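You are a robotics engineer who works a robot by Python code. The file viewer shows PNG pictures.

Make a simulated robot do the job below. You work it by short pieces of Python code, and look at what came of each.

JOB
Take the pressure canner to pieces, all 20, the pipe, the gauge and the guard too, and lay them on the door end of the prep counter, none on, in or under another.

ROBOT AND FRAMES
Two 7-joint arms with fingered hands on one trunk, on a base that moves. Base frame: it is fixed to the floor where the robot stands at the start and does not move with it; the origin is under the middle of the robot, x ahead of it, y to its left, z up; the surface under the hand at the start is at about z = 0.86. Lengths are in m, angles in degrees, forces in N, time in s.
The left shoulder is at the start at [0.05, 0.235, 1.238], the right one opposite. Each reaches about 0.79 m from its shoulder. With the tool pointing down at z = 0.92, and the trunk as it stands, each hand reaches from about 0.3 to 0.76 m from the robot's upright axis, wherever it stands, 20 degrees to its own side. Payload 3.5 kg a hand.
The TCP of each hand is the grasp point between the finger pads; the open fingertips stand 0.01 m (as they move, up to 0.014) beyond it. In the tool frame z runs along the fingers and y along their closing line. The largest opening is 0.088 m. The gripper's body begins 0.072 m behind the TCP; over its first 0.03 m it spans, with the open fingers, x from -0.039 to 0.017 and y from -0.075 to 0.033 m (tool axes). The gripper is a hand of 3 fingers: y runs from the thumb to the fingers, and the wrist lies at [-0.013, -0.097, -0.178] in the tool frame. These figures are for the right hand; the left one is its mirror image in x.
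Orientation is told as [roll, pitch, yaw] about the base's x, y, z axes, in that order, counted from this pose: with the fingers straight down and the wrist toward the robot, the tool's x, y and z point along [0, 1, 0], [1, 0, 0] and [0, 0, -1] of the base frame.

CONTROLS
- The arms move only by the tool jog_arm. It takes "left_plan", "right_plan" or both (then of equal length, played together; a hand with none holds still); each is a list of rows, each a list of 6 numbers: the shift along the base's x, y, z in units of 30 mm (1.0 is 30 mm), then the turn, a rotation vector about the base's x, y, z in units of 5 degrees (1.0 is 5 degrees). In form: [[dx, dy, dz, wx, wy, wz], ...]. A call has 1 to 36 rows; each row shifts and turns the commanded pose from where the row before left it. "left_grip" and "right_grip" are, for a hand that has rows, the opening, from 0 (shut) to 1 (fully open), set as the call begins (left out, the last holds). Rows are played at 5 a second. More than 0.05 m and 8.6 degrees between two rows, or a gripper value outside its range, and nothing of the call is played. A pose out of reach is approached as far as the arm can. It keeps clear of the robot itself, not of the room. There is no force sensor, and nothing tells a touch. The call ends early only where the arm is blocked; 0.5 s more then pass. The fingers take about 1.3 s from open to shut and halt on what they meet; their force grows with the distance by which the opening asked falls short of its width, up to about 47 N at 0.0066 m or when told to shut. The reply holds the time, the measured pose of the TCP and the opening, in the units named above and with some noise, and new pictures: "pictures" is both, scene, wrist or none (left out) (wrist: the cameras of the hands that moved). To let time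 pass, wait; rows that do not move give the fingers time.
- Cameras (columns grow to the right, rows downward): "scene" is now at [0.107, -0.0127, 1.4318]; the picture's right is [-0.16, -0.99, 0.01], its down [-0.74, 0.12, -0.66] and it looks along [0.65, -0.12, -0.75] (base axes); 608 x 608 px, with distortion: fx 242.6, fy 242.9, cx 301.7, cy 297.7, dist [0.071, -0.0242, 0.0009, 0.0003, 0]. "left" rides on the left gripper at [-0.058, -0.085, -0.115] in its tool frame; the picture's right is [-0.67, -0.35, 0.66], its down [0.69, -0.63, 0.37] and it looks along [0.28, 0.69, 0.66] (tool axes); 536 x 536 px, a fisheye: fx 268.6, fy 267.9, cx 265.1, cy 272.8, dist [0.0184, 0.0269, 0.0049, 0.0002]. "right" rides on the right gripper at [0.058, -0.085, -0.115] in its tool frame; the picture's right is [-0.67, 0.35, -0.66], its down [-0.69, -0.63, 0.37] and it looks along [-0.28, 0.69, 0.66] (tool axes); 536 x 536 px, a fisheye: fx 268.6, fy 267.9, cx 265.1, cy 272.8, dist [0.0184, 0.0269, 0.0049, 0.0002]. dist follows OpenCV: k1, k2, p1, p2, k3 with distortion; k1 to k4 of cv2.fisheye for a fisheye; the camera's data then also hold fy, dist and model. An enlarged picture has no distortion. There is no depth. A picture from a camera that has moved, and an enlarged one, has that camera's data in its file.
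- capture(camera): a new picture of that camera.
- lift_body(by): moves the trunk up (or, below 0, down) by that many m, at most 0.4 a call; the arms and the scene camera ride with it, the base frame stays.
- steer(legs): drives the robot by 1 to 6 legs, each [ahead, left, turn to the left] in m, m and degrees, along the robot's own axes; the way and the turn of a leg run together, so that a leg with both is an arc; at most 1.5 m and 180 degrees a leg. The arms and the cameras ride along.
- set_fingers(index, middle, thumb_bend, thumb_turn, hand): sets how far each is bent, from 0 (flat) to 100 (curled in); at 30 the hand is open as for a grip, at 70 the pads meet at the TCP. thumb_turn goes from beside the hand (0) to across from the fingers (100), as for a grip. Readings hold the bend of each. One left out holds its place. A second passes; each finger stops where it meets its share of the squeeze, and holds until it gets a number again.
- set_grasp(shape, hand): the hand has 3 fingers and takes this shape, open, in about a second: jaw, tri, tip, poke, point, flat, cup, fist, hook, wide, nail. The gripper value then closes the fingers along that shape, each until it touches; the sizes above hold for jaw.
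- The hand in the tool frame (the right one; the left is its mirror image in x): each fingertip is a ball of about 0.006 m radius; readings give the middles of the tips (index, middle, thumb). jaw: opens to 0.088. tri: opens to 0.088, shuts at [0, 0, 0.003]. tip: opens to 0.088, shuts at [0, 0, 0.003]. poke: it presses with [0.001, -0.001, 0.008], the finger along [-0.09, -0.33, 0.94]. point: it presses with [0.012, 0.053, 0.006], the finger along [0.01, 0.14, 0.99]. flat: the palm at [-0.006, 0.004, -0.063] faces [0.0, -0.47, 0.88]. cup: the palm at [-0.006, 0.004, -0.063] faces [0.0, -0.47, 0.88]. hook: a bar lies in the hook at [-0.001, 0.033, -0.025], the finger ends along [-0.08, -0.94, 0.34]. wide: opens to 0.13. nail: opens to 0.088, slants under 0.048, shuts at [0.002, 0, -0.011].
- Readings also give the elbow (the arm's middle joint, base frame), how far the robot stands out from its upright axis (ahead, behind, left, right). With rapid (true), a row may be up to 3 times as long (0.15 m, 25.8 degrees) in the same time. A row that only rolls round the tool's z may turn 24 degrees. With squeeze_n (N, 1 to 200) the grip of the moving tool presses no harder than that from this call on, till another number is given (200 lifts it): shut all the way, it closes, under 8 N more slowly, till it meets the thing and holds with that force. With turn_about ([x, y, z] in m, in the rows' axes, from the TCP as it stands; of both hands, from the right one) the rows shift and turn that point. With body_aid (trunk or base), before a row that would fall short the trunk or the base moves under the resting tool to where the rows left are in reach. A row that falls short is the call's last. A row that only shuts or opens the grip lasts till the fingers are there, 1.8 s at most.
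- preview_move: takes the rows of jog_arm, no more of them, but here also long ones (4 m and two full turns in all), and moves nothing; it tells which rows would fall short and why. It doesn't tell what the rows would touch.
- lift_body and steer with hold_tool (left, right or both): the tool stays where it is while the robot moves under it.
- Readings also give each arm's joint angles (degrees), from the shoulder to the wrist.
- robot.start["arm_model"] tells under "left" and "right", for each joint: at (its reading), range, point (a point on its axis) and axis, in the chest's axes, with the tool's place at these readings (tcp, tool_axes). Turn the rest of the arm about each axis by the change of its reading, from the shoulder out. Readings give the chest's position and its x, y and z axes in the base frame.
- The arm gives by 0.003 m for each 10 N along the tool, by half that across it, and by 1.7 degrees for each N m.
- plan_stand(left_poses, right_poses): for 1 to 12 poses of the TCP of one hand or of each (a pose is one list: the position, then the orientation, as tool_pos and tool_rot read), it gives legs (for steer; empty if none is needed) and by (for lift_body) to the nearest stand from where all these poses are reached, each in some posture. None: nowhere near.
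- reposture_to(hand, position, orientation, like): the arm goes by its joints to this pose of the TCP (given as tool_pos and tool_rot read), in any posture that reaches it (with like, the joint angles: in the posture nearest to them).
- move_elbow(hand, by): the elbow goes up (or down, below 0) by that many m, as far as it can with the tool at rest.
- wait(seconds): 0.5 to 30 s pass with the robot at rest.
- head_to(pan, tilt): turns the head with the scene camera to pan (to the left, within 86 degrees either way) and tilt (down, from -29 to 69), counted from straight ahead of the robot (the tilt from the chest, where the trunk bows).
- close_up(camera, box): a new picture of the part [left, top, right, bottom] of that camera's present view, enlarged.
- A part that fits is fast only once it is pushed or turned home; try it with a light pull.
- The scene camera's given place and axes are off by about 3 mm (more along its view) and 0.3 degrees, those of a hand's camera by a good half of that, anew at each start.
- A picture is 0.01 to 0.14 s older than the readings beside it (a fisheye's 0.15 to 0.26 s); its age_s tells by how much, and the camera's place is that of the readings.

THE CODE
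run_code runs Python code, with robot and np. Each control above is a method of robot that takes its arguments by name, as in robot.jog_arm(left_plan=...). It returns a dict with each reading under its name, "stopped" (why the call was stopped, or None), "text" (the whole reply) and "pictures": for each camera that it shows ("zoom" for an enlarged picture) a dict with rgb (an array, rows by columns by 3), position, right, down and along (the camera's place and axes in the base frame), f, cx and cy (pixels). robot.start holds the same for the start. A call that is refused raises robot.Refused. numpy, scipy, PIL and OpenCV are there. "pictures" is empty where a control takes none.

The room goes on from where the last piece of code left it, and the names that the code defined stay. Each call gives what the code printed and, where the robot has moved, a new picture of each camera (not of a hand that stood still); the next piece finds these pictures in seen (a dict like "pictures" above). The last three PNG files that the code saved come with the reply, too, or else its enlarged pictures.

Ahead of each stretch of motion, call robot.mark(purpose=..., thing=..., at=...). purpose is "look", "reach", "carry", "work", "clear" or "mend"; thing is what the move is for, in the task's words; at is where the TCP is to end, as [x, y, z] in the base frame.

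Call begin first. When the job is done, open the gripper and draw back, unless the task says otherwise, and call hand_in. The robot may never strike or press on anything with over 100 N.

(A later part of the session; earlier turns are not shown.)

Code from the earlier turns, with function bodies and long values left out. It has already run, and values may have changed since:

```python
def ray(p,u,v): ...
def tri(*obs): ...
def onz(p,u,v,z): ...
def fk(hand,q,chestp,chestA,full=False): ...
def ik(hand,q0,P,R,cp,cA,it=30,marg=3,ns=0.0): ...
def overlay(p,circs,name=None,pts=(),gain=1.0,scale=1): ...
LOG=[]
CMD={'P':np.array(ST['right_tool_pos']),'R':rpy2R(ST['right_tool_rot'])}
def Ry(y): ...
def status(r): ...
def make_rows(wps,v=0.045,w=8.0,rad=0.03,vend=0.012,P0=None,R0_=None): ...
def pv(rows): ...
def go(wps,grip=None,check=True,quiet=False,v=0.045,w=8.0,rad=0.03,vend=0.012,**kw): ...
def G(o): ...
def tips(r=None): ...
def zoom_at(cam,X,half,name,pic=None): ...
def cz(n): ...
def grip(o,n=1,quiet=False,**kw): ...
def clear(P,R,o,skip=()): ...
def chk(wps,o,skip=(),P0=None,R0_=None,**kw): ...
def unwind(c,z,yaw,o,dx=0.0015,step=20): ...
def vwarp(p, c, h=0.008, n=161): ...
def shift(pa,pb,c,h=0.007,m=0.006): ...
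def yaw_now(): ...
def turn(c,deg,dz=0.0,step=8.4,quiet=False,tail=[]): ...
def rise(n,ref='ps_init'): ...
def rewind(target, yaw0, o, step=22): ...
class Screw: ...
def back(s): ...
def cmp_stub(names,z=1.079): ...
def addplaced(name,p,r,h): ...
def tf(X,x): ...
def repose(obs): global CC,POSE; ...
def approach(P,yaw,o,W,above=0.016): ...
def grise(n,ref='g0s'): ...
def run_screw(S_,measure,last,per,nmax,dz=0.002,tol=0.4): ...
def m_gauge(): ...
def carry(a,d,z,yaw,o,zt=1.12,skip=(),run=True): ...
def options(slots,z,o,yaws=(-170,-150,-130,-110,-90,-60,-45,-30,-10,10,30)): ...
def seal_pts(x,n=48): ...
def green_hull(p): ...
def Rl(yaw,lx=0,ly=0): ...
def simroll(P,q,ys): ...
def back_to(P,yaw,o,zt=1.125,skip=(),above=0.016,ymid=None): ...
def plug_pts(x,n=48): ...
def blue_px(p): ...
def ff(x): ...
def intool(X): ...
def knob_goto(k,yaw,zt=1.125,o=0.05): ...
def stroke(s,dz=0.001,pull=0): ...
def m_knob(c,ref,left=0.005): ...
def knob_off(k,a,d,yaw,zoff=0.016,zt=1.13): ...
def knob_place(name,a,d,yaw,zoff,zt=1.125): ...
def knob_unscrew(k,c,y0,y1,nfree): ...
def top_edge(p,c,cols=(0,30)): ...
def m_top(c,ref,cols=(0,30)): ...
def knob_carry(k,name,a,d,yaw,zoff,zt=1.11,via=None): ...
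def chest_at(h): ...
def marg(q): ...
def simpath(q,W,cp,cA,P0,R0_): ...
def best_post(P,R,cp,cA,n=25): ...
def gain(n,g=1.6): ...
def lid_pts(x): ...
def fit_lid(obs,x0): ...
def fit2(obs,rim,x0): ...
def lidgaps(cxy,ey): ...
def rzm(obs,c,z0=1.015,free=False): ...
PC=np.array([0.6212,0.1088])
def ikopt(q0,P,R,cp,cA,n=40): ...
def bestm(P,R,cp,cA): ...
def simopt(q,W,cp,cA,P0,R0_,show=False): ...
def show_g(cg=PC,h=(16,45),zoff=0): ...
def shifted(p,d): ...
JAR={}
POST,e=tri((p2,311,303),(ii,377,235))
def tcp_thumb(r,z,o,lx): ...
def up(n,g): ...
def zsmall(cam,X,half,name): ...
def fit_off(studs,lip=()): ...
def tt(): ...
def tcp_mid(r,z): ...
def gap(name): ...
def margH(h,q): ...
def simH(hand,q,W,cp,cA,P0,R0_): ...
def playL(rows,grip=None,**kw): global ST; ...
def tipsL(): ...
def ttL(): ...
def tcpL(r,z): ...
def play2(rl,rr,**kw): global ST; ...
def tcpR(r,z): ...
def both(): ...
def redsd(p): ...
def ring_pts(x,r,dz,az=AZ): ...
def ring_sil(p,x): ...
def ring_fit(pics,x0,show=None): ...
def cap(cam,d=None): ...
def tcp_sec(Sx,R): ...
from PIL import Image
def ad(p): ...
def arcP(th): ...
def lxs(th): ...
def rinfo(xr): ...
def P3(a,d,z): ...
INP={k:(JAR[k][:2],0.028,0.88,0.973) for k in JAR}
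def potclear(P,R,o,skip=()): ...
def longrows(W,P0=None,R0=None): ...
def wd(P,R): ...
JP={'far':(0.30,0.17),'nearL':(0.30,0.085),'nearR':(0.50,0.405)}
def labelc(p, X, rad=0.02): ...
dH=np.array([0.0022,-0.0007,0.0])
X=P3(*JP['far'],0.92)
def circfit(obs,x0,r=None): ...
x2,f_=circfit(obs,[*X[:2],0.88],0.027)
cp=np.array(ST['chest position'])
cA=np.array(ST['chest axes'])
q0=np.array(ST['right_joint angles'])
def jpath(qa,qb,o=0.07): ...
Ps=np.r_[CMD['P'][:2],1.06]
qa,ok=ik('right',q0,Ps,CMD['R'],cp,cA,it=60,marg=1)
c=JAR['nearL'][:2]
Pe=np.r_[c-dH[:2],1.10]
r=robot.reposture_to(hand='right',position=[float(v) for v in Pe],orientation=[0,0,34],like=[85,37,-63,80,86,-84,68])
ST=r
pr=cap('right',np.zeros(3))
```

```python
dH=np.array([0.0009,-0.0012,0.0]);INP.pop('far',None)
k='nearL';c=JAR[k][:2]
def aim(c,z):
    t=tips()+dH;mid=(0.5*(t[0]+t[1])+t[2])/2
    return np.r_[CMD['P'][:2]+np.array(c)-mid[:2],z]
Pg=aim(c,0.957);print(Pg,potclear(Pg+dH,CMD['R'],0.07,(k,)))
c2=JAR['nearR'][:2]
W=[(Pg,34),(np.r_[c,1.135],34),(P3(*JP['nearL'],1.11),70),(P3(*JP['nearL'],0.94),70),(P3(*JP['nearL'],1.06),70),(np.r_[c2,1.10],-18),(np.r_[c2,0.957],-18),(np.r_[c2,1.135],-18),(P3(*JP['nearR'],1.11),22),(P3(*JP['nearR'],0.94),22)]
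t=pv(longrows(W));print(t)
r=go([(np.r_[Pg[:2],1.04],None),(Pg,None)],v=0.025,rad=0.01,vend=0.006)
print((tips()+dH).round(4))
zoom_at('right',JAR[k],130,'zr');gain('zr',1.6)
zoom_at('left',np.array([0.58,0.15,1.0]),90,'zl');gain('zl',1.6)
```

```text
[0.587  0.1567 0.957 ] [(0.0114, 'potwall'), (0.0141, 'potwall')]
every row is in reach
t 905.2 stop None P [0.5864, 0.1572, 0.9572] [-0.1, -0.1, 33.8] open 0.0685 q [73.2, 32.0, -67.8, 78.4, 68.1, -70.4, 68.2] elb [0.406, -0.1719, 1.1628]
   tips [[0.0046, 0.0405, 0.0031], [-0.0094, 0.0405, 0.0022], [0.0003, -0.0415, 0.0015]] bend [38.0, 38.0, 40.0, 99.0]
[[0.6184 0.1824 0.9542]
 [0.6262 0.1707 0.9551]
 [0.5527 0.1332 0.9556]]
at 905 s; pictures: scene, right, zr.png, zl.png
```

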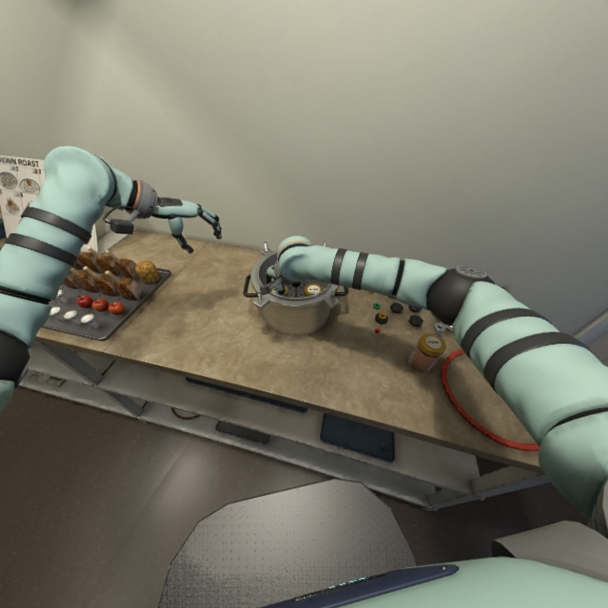

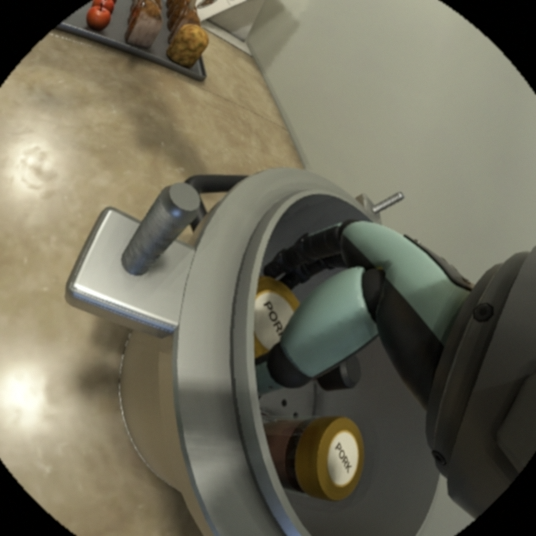

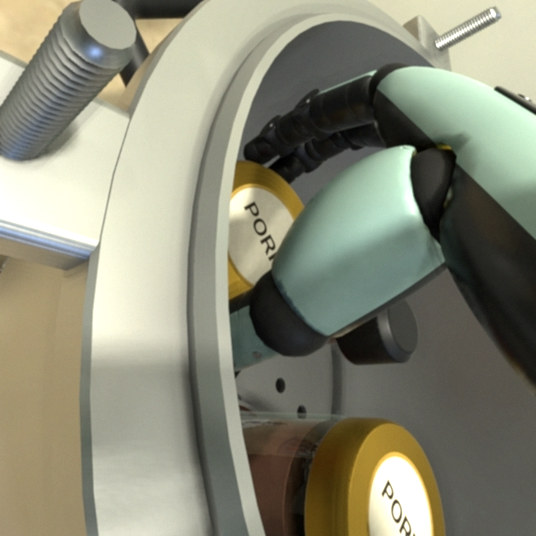

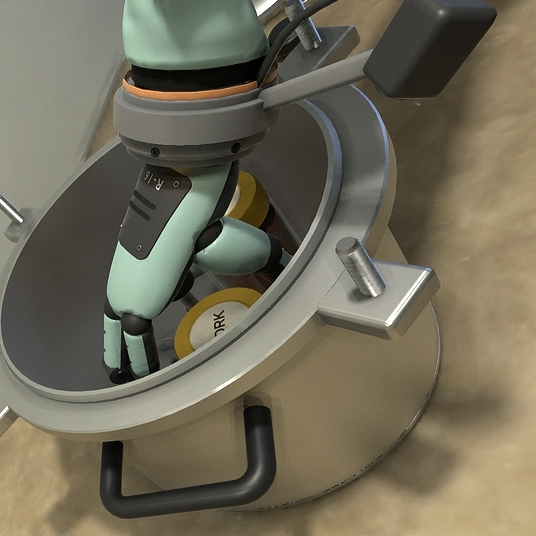

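```python
r=grip(0,1,squeeze_n=22)
assert 0.038<r['right_opening']<0.055
robot.mark(purpose='carry',thing='near left jar',at=[float(v) for v in P3(*JP[k],0.94)])
offt=CMD['R'].T@np.r_[Pg[:2]+dH[:2]-c,0]
Rp=Ry(70);Pp=P3(*JP[k],0.955)+Rp@offt-dH
c0=CMD['P'].copy()
r=go([(c0+[0,0,0.025],None)],v=0.012,vend=0.015)
print(r['right_opening'])
pr=cap('right',dH);Image.fromarray(pr['rgb']).save('r1.png')
assert 0.038<r['right_opening']<0.055
W=[(np.r_[c0[:2],1.14],34),(np.r_[c0[:2]+(Pp-c0)[:2]*0.55,1.135],55),(np.r_[Pp[:2],1.05],70),(Pp,70)]
r=go(W,v=0.035,rad=0.03,vend=0.008)
X=P3(*JP[k],0.90)
zoom_at('right',X,130,'zr');gain('zr',1.4)
zoom_at('scene',X,36,'zs');gain('zs',1.4)
```

```text
t 907.5 stop None P [0.5865, 0.1568, 0.9573] [-0.1, -0.1, 33.9] open 0.0428 q [73.1, 32.2, -67.8, 78.5, 68.1, -70.2, 68.1] elb [0.4065, -0.1761, 1.1607]
   tips [[0.0055, 0.0274, 0.0031], [-0.01, 0.0297, 0.0024], [-0.0002, -0.0304, 0.0029]] bend [51.0, 49.0, 52.0, 100.0]
t 908.5 stop None P [0.5888, 0.1571, 0.9812] [0.0, 0.0, 33.8] open 0.0426 q [75.1, 33.3, -66.7, 79.9, 71.2, -73.0, 68.4] elb [0.409, -0.1776, 1.1712]
   tips [[0.0055, 0.0274, 0.0031], [-0.01, 0.029, 0.0039], [-0.0002, -0.0304, 0.0029]] bend [51.0, 49.0, 52.0, 100.0]
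0.0426
t 913.2 stop None P [0.3822, -0.2143, 0.9537] [0.1, 0.3, 69.7] open 0.0417 q [28.9, 111.7, -60.6, 131.0, 127.1, -21.3, -46.0] elb [0.1994, -0.4602, 1.3195]
   tips [[0.005, 0.0274, 0.003], [-0.0099, 0.029, 0.0033], [-0.0002, -0.0304, 0.0029]] bend [51.0, 49.0, 52.0, 100.0]
at 913 s; pictures: scene, right, r1.png, zr.png, zs.png
```

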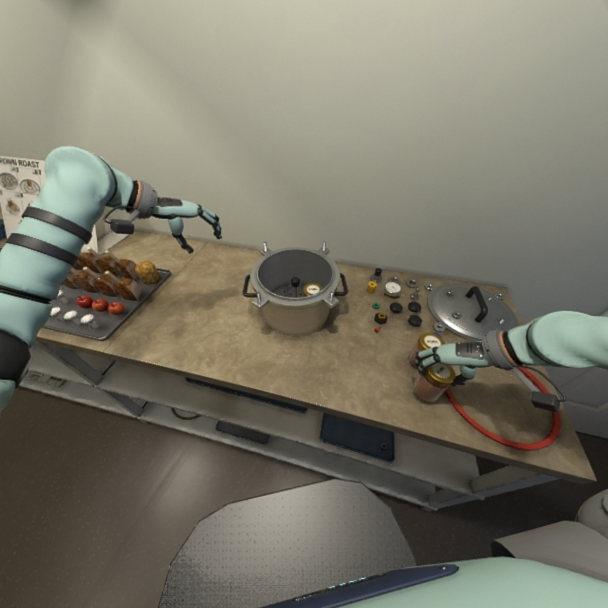

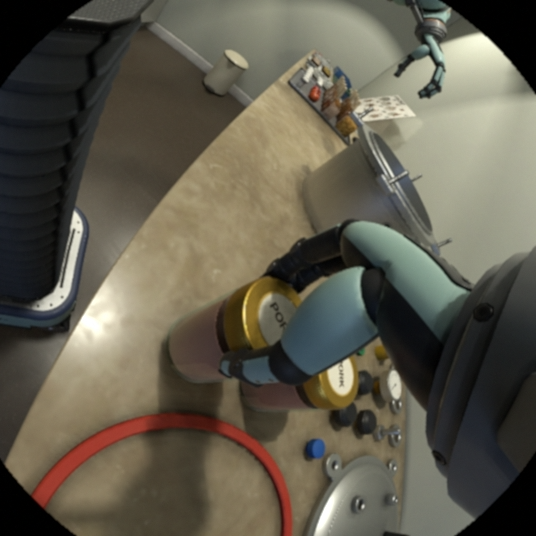

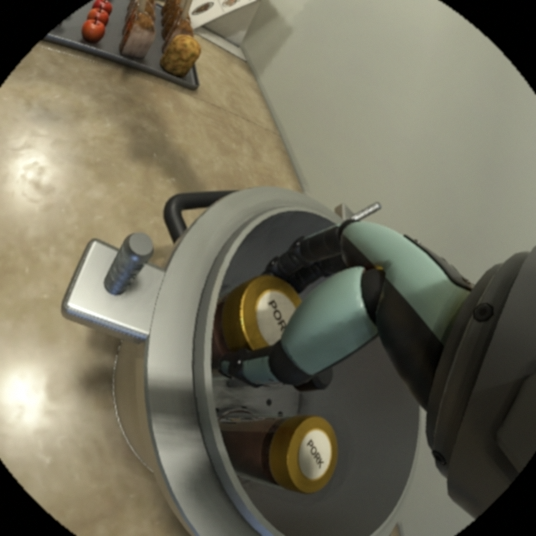

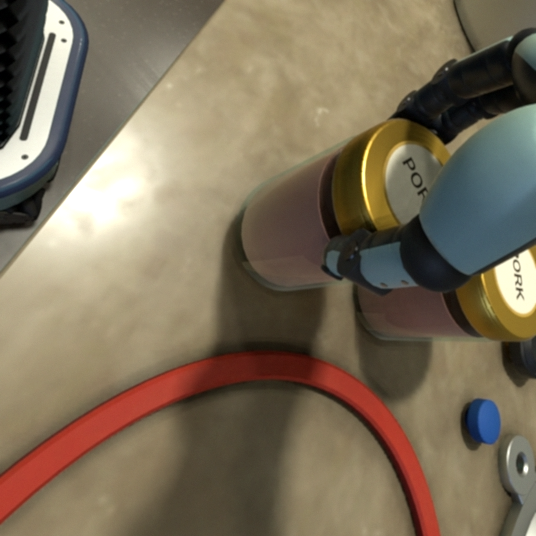

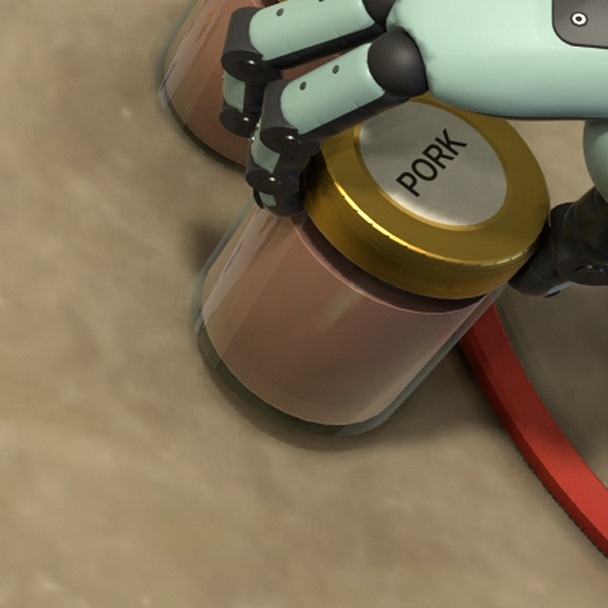

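```python
r=go([(np.r_[CMD['P'][:2],0.9403],None)],v=0.007,vend=0.003)
zoom_at('right',X,130,'zr');gain('zr',1.4)
robot.mark(purpose='clear',thing='near left jar',at=[float(CMD['P'][0]),float(CMD['P'][1]),1.0])
r=grip(0.070,1)
addplaced('jar2',P3(*JP[k],0)[:2],0.028,0.096);INP.pop('nearL',None)
k='nearR';c=JAR[k][:2];c0=CMD['P'].copy()
W=[(np.r_[c0[:2],1.04],70),(np.array([0.49,-0.06,1.11]),25),(np.r_[c-[0.01,0.01],1.09],-18),(np.r_[c-dH[:2],1.04],-18)]
chk(W,0.07,('p_jar2',))
robot.mark(purpose='reach',thing='near right jar',at=[float(c[0]),float(c[1]),0.957])
r=go(W)
pr=cap('right',np.zeros(3))
x=labelc(pr,JAR[k]);print(x.round(4),'offset true-measured',((c-x[:2])*1000).round(1))
```

```text
t 914.3 stop None P [0.3827, -0.2141, 0.9419] [0.0, 0.2, 69.7] open 0.0409 q [27.8, 109.4, -61.1, 130.0, 123.2, -20.2, -44.5] elb [0.2019, -0.4634, 1.3092]
   tips [[0.005, 0.0274, 0.003], [-0.0088, 0.0297, 0.0028], [-0.0007, -0.0299, 0.002]] bend [51.0, 49.0, 55.0, 100.0]
t 916.4 stop None P [0.3831, -0.212, 0.9408] [0.0, 0.3, 69.8] open 0.071 q [27.8, 109.2, -61.1, 130.0, 122.2, -20.2, -43.5] elb [0.2029, -0.4643, 1.3086]
   tips [[0.0045, 0.0405, 0.0032], [-0.009, 0.0412, 0.004], [-0.0007, -0.0422, 0.0033]] bend [38.0, 38.0, 38.0, 98.0]
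rows 16 fingers (0.01, 'pot', 15) body (0.052, 'pot', 15) | every row is in reach
t 920.5 stop None P [0.5976, 0.0604, 1.0388] [-0.2, 0.0, -17.8] open 0.0709 q [80.8, 39.6, -67.5, 87.7, 87.2, -117.0, 133.5] elb [0.4131, -0.195, 1.2149]
   tips [[0.0045, 0.0405, 0.0032], [-0.009, 0.0412, 0.004], [-0.0007, -0.0422, 0.0033]] bend [38.0, 38.0, 38.0, 98.0]
[0.5992 0.0583 0.0163] offset true-measured [ 0.2 -0.2]
at 920 s; pictures: scene, right, zr.png
```

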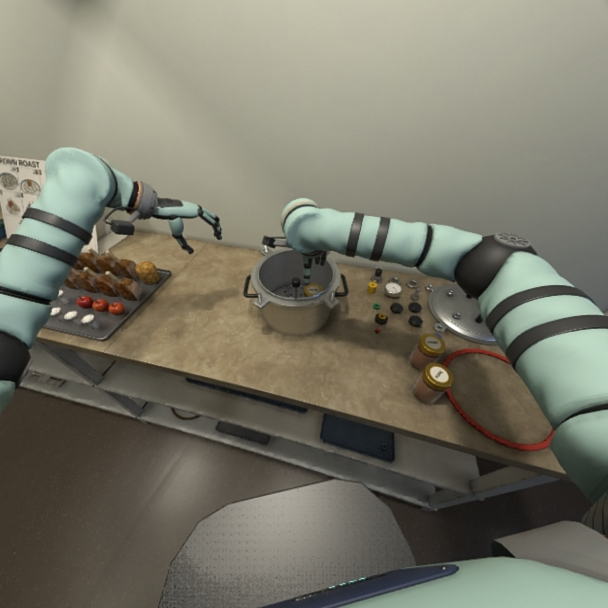

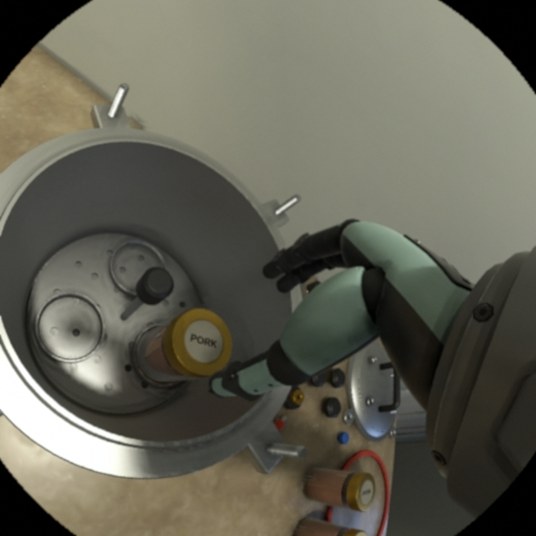

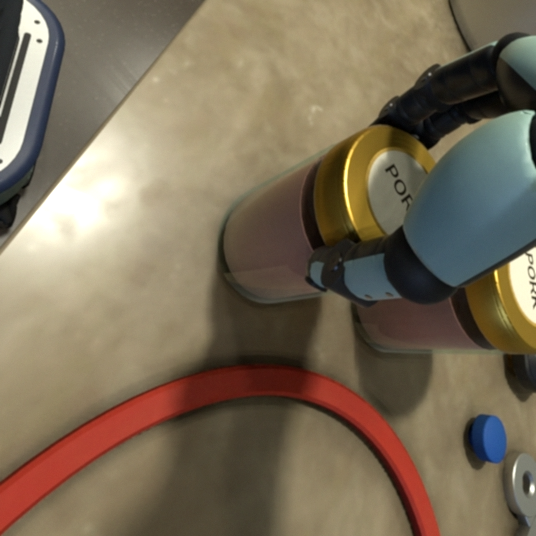

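```python
dH=np.array([0.0002,-0.0002,0.0])
zoom_at('right',np.array([*PC,0.885]),115,'rack');gain('rack',1.6)
Pg=aim(c,0.957);print(Pg,potclear(Pg+dH,CMD['R'],0.071,(k,)))
JP['nearR']=(0.50,0.415)
W=[(Pg,-18),(np.r_[c,1.14],-18),(P3(*JP[k],1.13),25),(P3(*JP[k],0.94),25)]
print(pv(longrows(W)))
for yaw in(15,25,35): print(yaw,[[(round(float(b[0]),3),b[1]) for b in clear(P3(*JP[k],z),Ry(yaw),0.072)] for z in(0.94,0.97,1.0)])
r=go([(np.r_[Pg[:2],1.015],None),(Pg,None)],v=0.022,rad=0.01,vend=0.006)
print((tips()+dH).round(4))
zoom_at('left',np.array([0.60,0.07,1.0]),70,'zl');gain('zl',1.6)
```

```text
[0.6013 0.0584 0.957 ] [(0.0114, 'potwall'), (0.0114, 'potwall')]
every row is in reach
15 [[(0.041, 'pothandle15'), (0.018, 'pot')], [(0.042, 'pothandle15'), (0.046, 'pot')], [(0.048, 'pothandle15'), (0.071, 'pot')]]
25 [[(0.05, 'pothandle15'), (0.029, 'pot')], [(0.051, 'pothandle15'), (0.054, 'pot')], [(0.054, 'pothandle15'), (0.075, 'pothandle15')]]
35 [[(0.047, 'p_guard'), (0.044, 'pot')], [(0.058, 'pothandle15'), (0.059, 'pothandle15')], [(0.061, 'pothandle15'), (0.079, 'pothandle15')]]
t 921.9 stop None P [0.6018, 0.0591, 0.9557] [-0.2, 0.0, -17.9] open 0.0709 q [73.2, 35.9, -70.3, 83.3, 74.7, -107.2, 130.4] elb [0.4082, -0.1939, 1.1676]
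   tips [[0.0045, 0.0405, 0.0032], [-0.009, 0.0412, 0.004], [-0.0007, -0.0422, 0.0033]] bend [38.0, 38.0, 38.0, 98.0]
[[0.6419 0.0507 0.9525]
 [0.6384 0.0377 0.9517]
 [0.5616 0.0712 0.9524]]
at 922 s; pictures: scene, right, rack.png, zl.png
```

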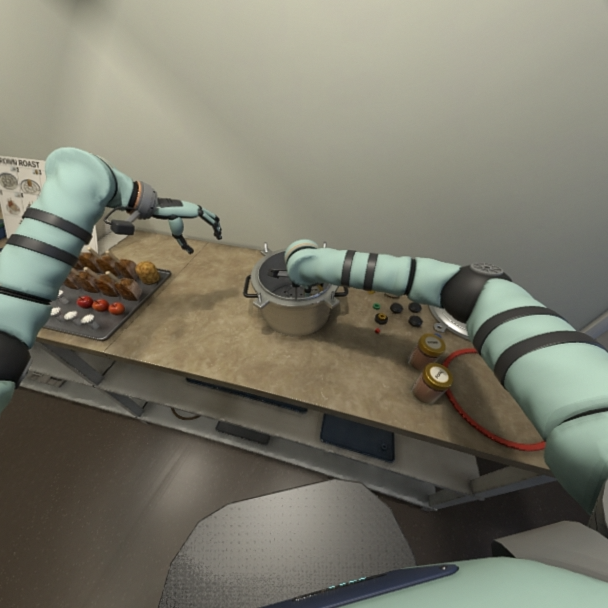

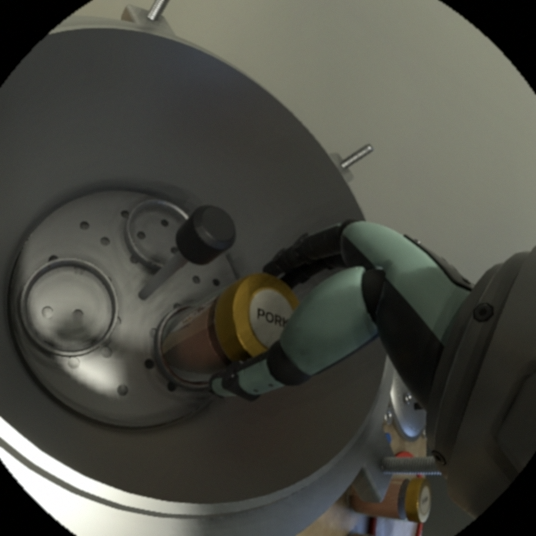

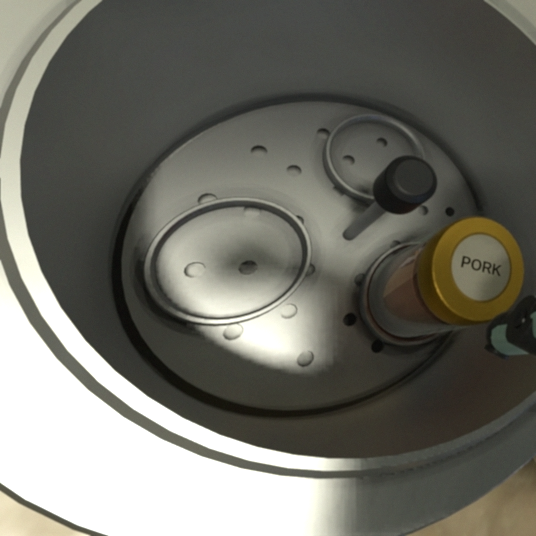

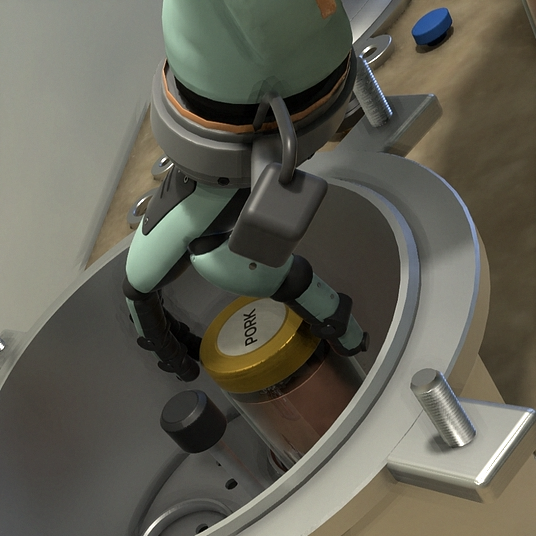

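```python
r=grip(0,1,squeeze_n=22)
assert 0.038<r['right_opening']<0.055
zp=r['right_tool_pos'][2]
robot.mark(purpose='carry',thing='near right jar',at=[float(v) for v in P3(*JP[k],0.94)])
offt=CMD['R'].T@np.r_[Pg[:2]+dH[:2]-c,0]
Rp=Ry(30);Pp=P3(*JP[k],0.955)+Rp@offt-dH
c0=CMD['P'].copy()
W=[(np.r_[c0[:2],1.145],-18),(np.r_[Pp[:2],1.14],25),(np.r_[Pp[:2],1.05],30),(Pp,30)]
chk(W[:1],0.05,('pot','stud'));chk(W[1:],0.05,P0=W[0][0],R0_=Ry(-18));print(pv(make_rows(W,v=0.03)[0]))
r=go([(c0+[0,0,0.025],None)],v=0.012,vend=0.015)
assert 0.038<r['right_opening']<0.055
r=go(W,v=0.032,rad=0.03,vend=0.008)
X=P3(*JP[k],0.90)
zoom_at('right',X,130,'zr');gain('zr',1.4)
```

```text
t 923.8 stop None P [0.6019, 0.0593, 0.9562] [-0.2, -0.1, -17.8] open 0.0448 q [73.2, 36.0, -70.3, 83.4, 74.7, -107.3, 130.5] elb [0.4088, -0.1933, 1.171]
   tips [[0.0047, 0.0252, 0.0029], [-0.0087, 0.026, 0.003], [-0.0008, -0.0327, 0.0034]] bend [52.0, 52.0, 48.0, 99.0]
rows 7 fingers (0.181, 'p_knob3', 0) body (0.209, 'p_knob3', 0) | every row is in reach
rows 12 fingers (0.053, 'pothandle15', 11) body (0.046, 'pot', 11) | 
every row is in reach
t 924.8 stop None P [0.6022, 0.0585, 0.9819] [-0.1, 0.0, -17.8] open 0.0428 q [75.1, 37.3, -69.1, 85.2, 78.3, -110.5, 131.4] elb [0.4102, -0.1992, 1.182]
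   tips [[0.0052, 0.0256, 0.0033], [-0.0099, 0.0262, 0.0028], [-0.0008, -0.0327, 0.0034]] bend [52.0, 52.0, 49.0, 99.0]
t 929.5 stop None P [0.743, -0.0662, 0.9541] [0.1, 0.1, 29.7] open 0.0405 q [63.6, 40.2, -41.3, 47.4, 81.4, -62.8, 14.4] elb [0.3953, -0.236, 1.1459]
   tips [[0.0051, 0.0248, 0.003], [-0.0087, 0.0264, 0.0042], [0.0002, -0.0334, 0.0021]] bend [52.0, 52.0, 53.0, 100.0]
at 930 s; pictures: scene, right, zr.png
```

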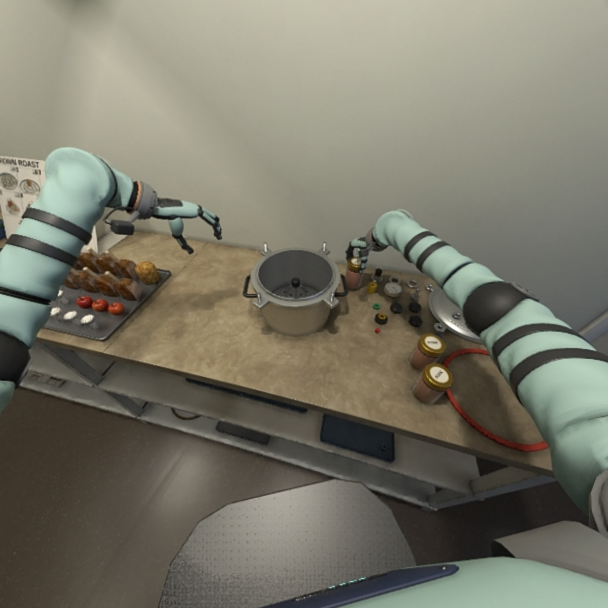

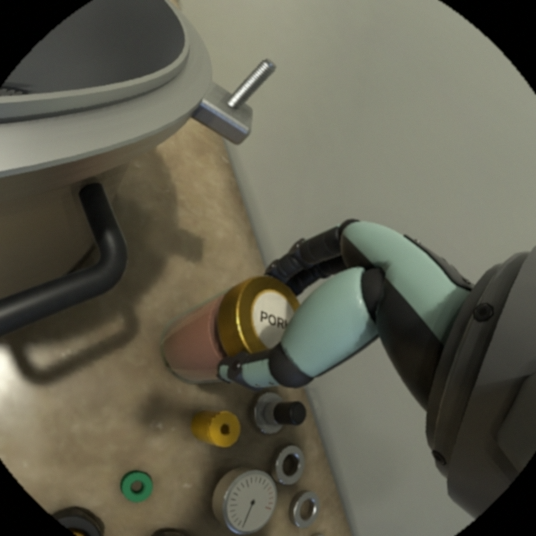

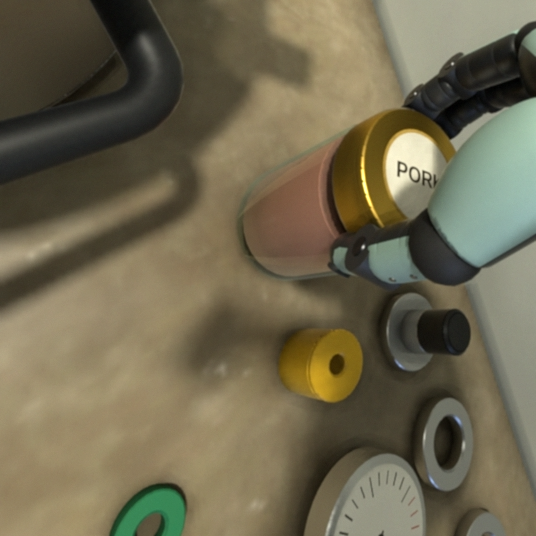

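```python
r=go([(np.r_[CMD['P'][:2],0.9395],None)],v=0.007,vend=0.003)
zoom_at('right',X,130,'zr');gain('zr',1.4)
robot.mark(purpose='clear',thing='near right jar',at=[float(CMD['P'][0]),float(CMD['P'][1]),1.0])
r=grip(0.068,1)
addplaced('jar3',P3(*JP[k],0)[:2],0.028,0.096);INP.pop('nearR',None)
c0=CMD['P'].copy();c=POST[:2]
r=go([(np.r_[c0[:2],0.99],30)],v=0.03,vend=0.03)
W=[(np.r_[c0[:2]+[-0.005,0.005],1.085],30),(np.r_[c+[0.01,-0.02],1.09],35),(np.r_[c,1.03],35)]
chk(W,0.06,('pot',));chk(W[:2],0.068,('p_jar3',))
robot.mark(purpose='reach',thing='rack',at=[float(c[0]),float(c[1]),0.977])
r=go(W,grip=G(0.042),v=0.04)
zoom_at('right',POST,60,'zk');gain('zk',1.8)
zoom_at('scene',POST+[0,0,0.02],24,'zs');gain('zs',1.6)
```

```text
t 930.5 stop None P [0.7422, -0.0655, 0.9408] [0.1, 0.0, 29.7] open 0.0405 q [62.9, 39.1, -41.3, 45.7, 80.8, -60.7, 12.6] elb [0.3914, -0.2354, 1.1412]
   tips [[0.0051, 0.0248, 0.003], [-0.0085, 0.0262, 0.003], [0.0002, -0.0334, 0.0021]] bend [53.0, 52.0, 53.0, 100.0]
t 931.8 stop None P [0.7434, -0.0669, 0.9401] [0.1, 0.1, 29.7] open 0.0684 q [62.9, 38.9, -41.3, 45.2, 80.8, -60.6, 12.3] elb [0.3973, -0.2319, 1.1402]
   tips [[0.0052, 0.0404, 0.0043], [-0.0106, 0.0387, 0.0042], [0.0003, -0.041, 0.0028]] bend [39.0, 40.0, 39.0, 99.0]
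t 933.0 stop None P [0.7417, -0.0674, 0.9906] [0.1, 0.1, 29.7] open 0.0681 q [65.4, 42.4, -40.2, 50.8, 82.9, -67.9, 17.9] elb [0.3966, -0.2456, 1.1588]
   tips [[0.0052, 0.0404, 0.0043], [-0.0106, 0.0387, 0.0042], [0.0003, -0.041, 0.0028]] bend [39.0, 40.0, 39.0, 99.0]
rows 10 fingers (0.03, 'p_jar3', 0) body (0.071, 'p_jar3', 0) | every row is in reach
rows 9 fingers (0.038, 'studkFR', 4) body (0.073, 'pothandle15', 0) | every row is in reach
t 935.9 stop None P [0.6216, 0.1087, 1.0306] [-0.1, 0.4, 34.7] open 0.0414 q [70.0, 36.3, -50.5, 79.3, 76.1, -82.2, 56.1] elb [0.4016, -0.2049, 1.1689]
   tips [[0.0051, 0.0262, 0.003], [-0.009, 0.0268, 0.0034], [0.0006, -0.0269, 0.0008]] bend [51.0, 51.0, 51.0, 100.0]
at 936 s; pictures: scene, right, zr.png, zk.png, zs.png
```

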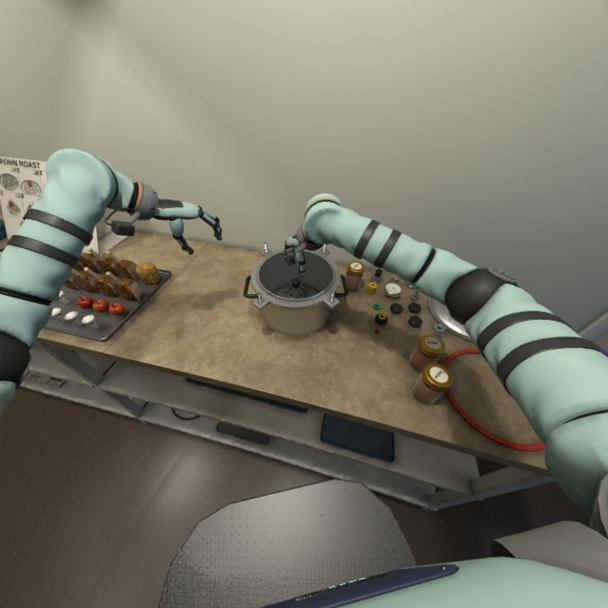

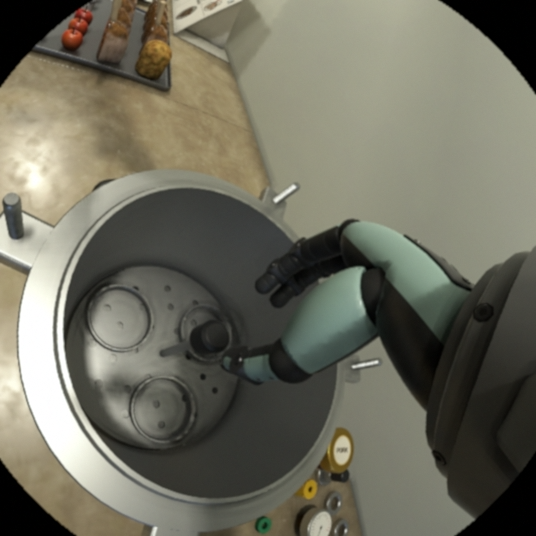

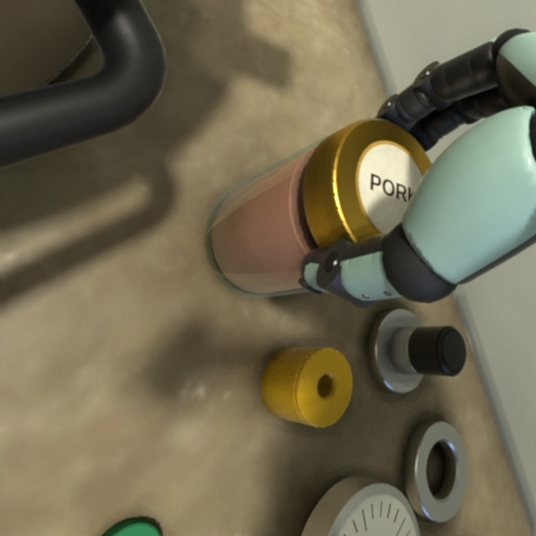

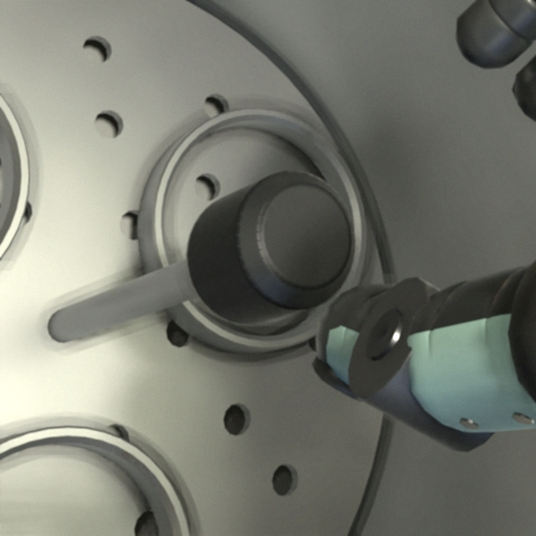

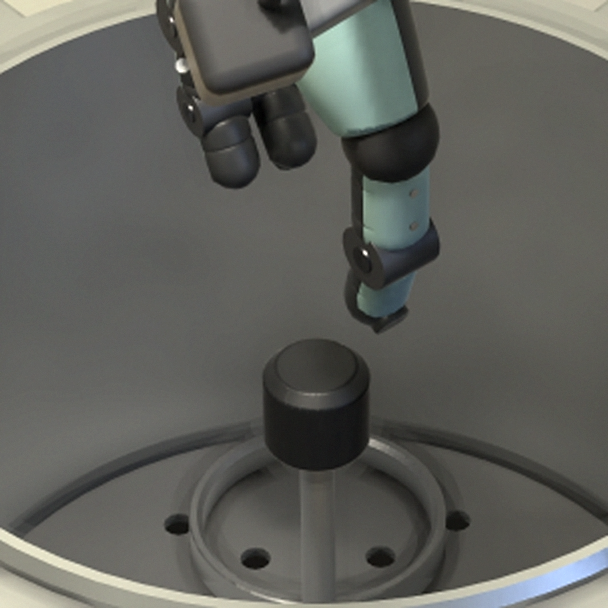

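```python
ks=onz(cz('zs'),316,365,0.9867);kr=onz(cz('zk'),306,235,0.9867);print(ks.round(4),kr.round(4),POST,tri((cz('zs'),316,365),(cz('zk'),306,235)))
dH=np.r_[(ks-kr)[:2],0];print('dH',dH)
# post foot and rack rim
zk=shifted(cz('zk'),dH);o,d_=ray(zk,64,326);s=((ks[:2]-o[:2])@d_[:2])/(d_[:2]@d_[:2]);foot=o+s*d_;print('post foot',foot.round(4))
rk=cz('rack')
for u,v in((122,250),(135,330),(200,385),(280,411),(380,392),(300,100),(200,128),(440,140)): print(round(np.linalg.norm(onz(rk,u,v,foot[2])[:2]-PC),4),end=' ')
print()
for u,v in((230,25),(300,95),(365,215),(380,430)): print(round(np.linalg.norm(onz(zk,u,v,foot[2])[:2]-PC),4),end=' ')
print()
for nm,(a,d) in(('jar1',(0.30,0.17)),('jar2',(0.30,0.085)),('jar3',(0.50,0.415))):
    Xj=P3(a,d,0.957);zoom_at('scene',Xj,20,'tmp');x=labelc(cz('tmp'),Xj);print(nm,x.round(4),ad(x));addplaced(nm,x[:2],0.028,0.096)
zoom_at('scene',P3(0.43,0.13,0.88),85,'zs');
overlay(cz('zs'),[(P3(0.44,0.112,0)[:2],0.096,0.861),(P3(0.44,0.112,0)[:2],0.096,0.88)],'o1',gain=1.3,scale=1.5);
```

```text
[0.622  0.109  0.9867] [0.6234 0.11   0.9867] [0.6211 0.109  0.9867] (array([0.626 , 0.1097, 0.983 ]), array([0.3029, 0.3029]))
dH [-0.0014 -0.001   0.    ]
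post foot [0.622  0.1088 0.8769]
0.0975 0.0979 0.0957 0.0971 0.0975 0.0988 0.1005 0.1031 
0.0978 0.0966 0.0963 0.0969 
jar1 [ 0.467  -0.2266  0.0165] [0.3006 0.1684]
jar2 [ 0.3881 -0.2161  0.0165] [0.2985 0.0887]
jar3 [ 0.7393 -0.07    0.0165] [0.4981 0.4126]
at 936 s; pictures: tmp.png, zs.png, o1.png
```

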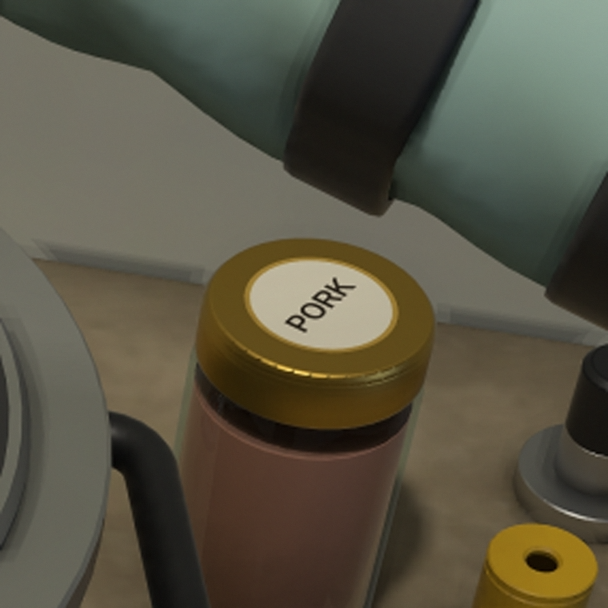

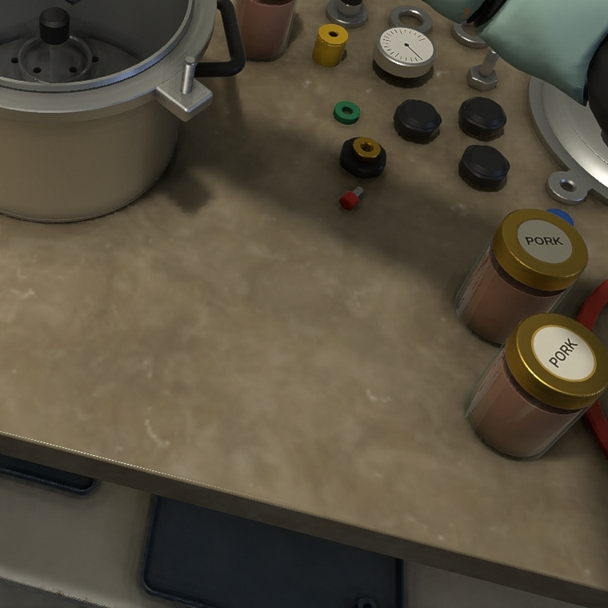

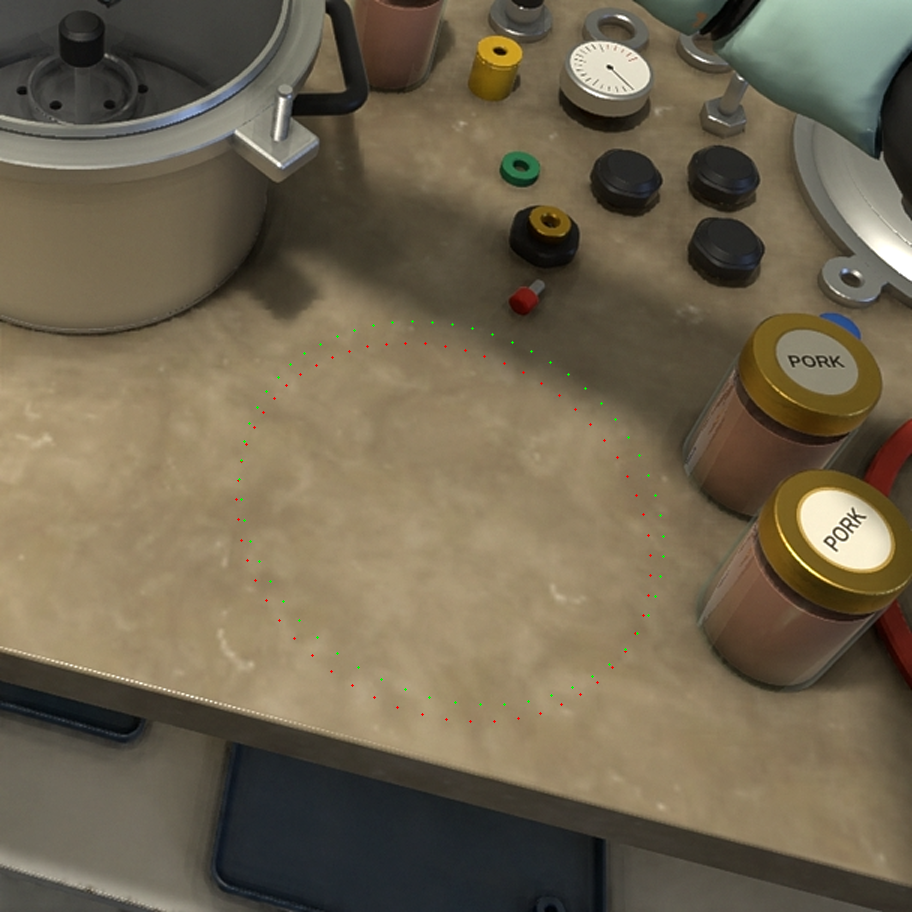

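```python
zs=cz('zs')
for u,v in((319/1.5,143/1.5),(278/1.5,172/1.5)): q_=onz(zs,u,v,1.010);print(ad(q_),round(np.linalg.norm(ad(q_)-[0.44,0.112])-0.0965,3),round(np.linalg.norm(ad(q_)-[0.425,0.10])-0.0965,3))
dH=np.array([-0.0005,-0.001,0]);kc=np.array([0.6213,0.109])
Pg=aim(kc,0.9765);print(Pg)
r=go([(np.r_[Pg[:2],1.005],None),(Pg,None)],v=0.018,rad=0.01,vend=0.006)
print((tips()+dH).round(4))
r=grip(0,1,squeeze_n=16)
print((tips()+dH).round(4))
zoom_at('right',POST-[0,0,0.01],70,'zk');gain('zk',1.8)
zoom_at('left',POST-[0,0,0.005],30,'zl');gain('zl',1.8)
zoom_at('scene',POST,20,'zs');gain('zs',1.8)
```

```text
[0.5262 0.1919] 0.021 0.04
[0.541  0.1702] 0.02 0.039
[0.6211 0.111  0.9765]
t 937.2 stop None P [0.6219, 0.1109, 0.9754] [-0.1, 0.4, 34.9] open 0.0414 q [65.5, 33.8, -52.1, 76.5, 69.6, -75.7, 53.6] elb [0.3941, -0.2019, 1.1374]
   tips [[0.0051, 0.0262, 0.003], [-0.009, 0.0268, 0.0034], [0.0006, -0.0269, 0.0008]] bend [51.0, 51.0, 51.0, 100.0]
[[0.64   0.1291 0.9722]
 [0.6485 0.1178 0.9718]
 [0.599  0.095  0.9748]]
t 938.7 stop None P [0.6217, 0.1105, 0.9755] [-0.1, 0.4, 34.9] open 0.0166 q [65.5, 33.9, -52.1, 76.6, 69.6, -75.7, 53.7] elb [0.3941, -0.2019, 1.1374]
   tips [[0.0048, 0.0117, 0.0029], [-0.0097, 0.0119, 0.0027], [0.0004, -0.0174, 0.0027]] bend [64.0, 65.0, 60.0, 100.0]
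[[0.628  0.1201 0.9725]
 [0.6365 0.1083 0.9727]
 [0.6067 0.0999 0.9729]]
at 939 s; pictures: scene, right, zk.png, zl.png, zs.png
```

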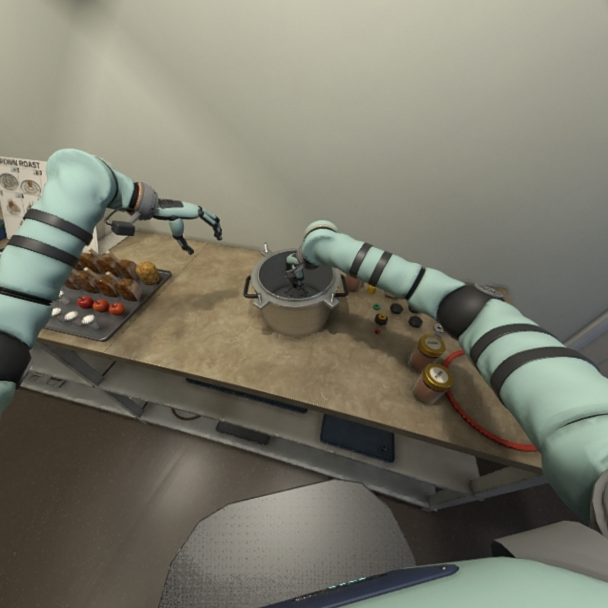

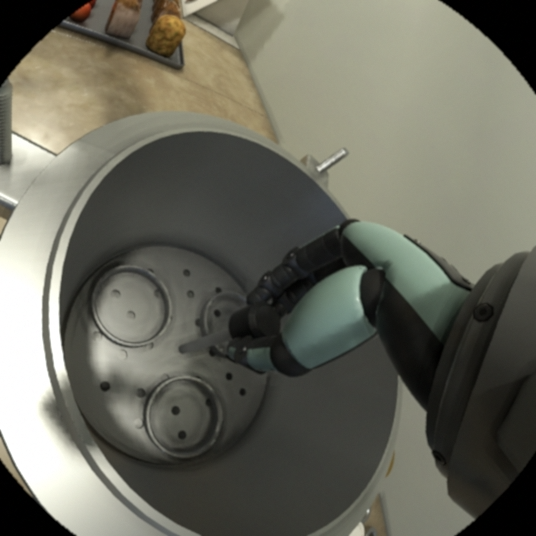

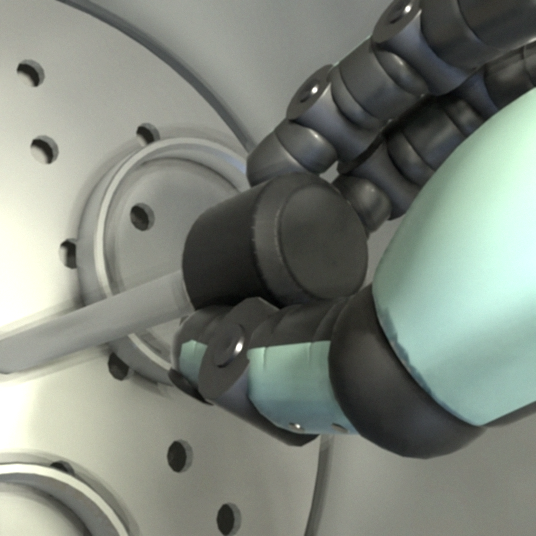

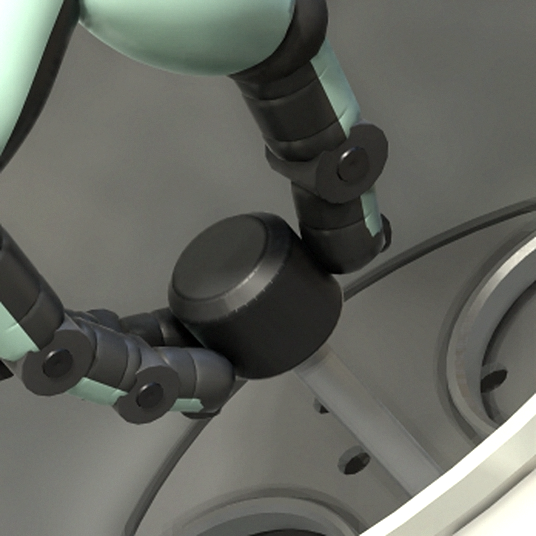

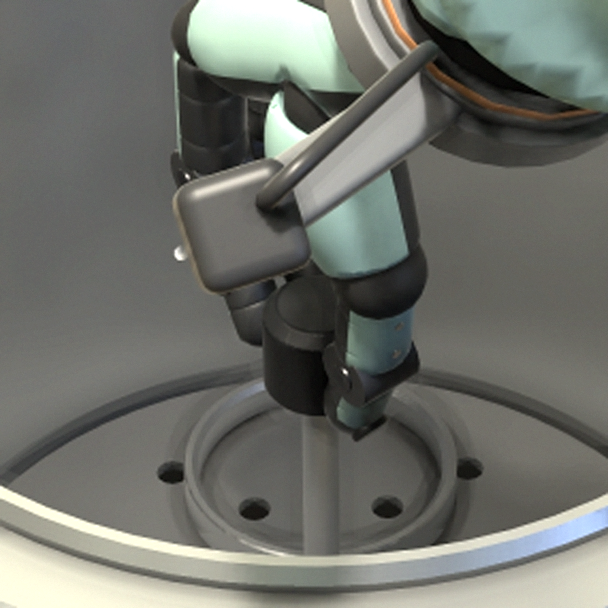

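```python
RK=(0.44,0.112)
robot.mark(purpose='carry',thing='rack',at=[float(v) for v in P3(*RK,0.972)])
r=go([(CMD['P']+[0,0,0.04],None)],v=0.012,vend=0.012)
print((tips()+dH).round(4))
zoom_at('right',POST+[0,0,0.03],70,'zk');gain('zk',1.8)
zoom_at('left',POST+[0,0,0.02],50,'zl');gain('zl',1.8)
```

```text
t 940.0 stop None P [0.6214, 0.1111, 1.0163] [0.1, 0.3, 34.9] open 0.0139 q [68.8, 35.4, -50.5, 78.6, 74.3, -80.9, 55.5] elb [0.4022, -0.201, 1.1577]
   tips [[0.0048, 0.0118, 0.0041], [-0.0084, 0.011, 0.0033], [0.0007, -0.0174, 0.0032]] bend [64.0, 66.0, 60.0, 100.0]
[[0.6278 0.1208 1.0121]
 [0.6347 0.1095 1.0129]
 [0.6062 0.1007 1.0132]]
at 940 s; pictures: scene, right, zk.png, zl.png
```

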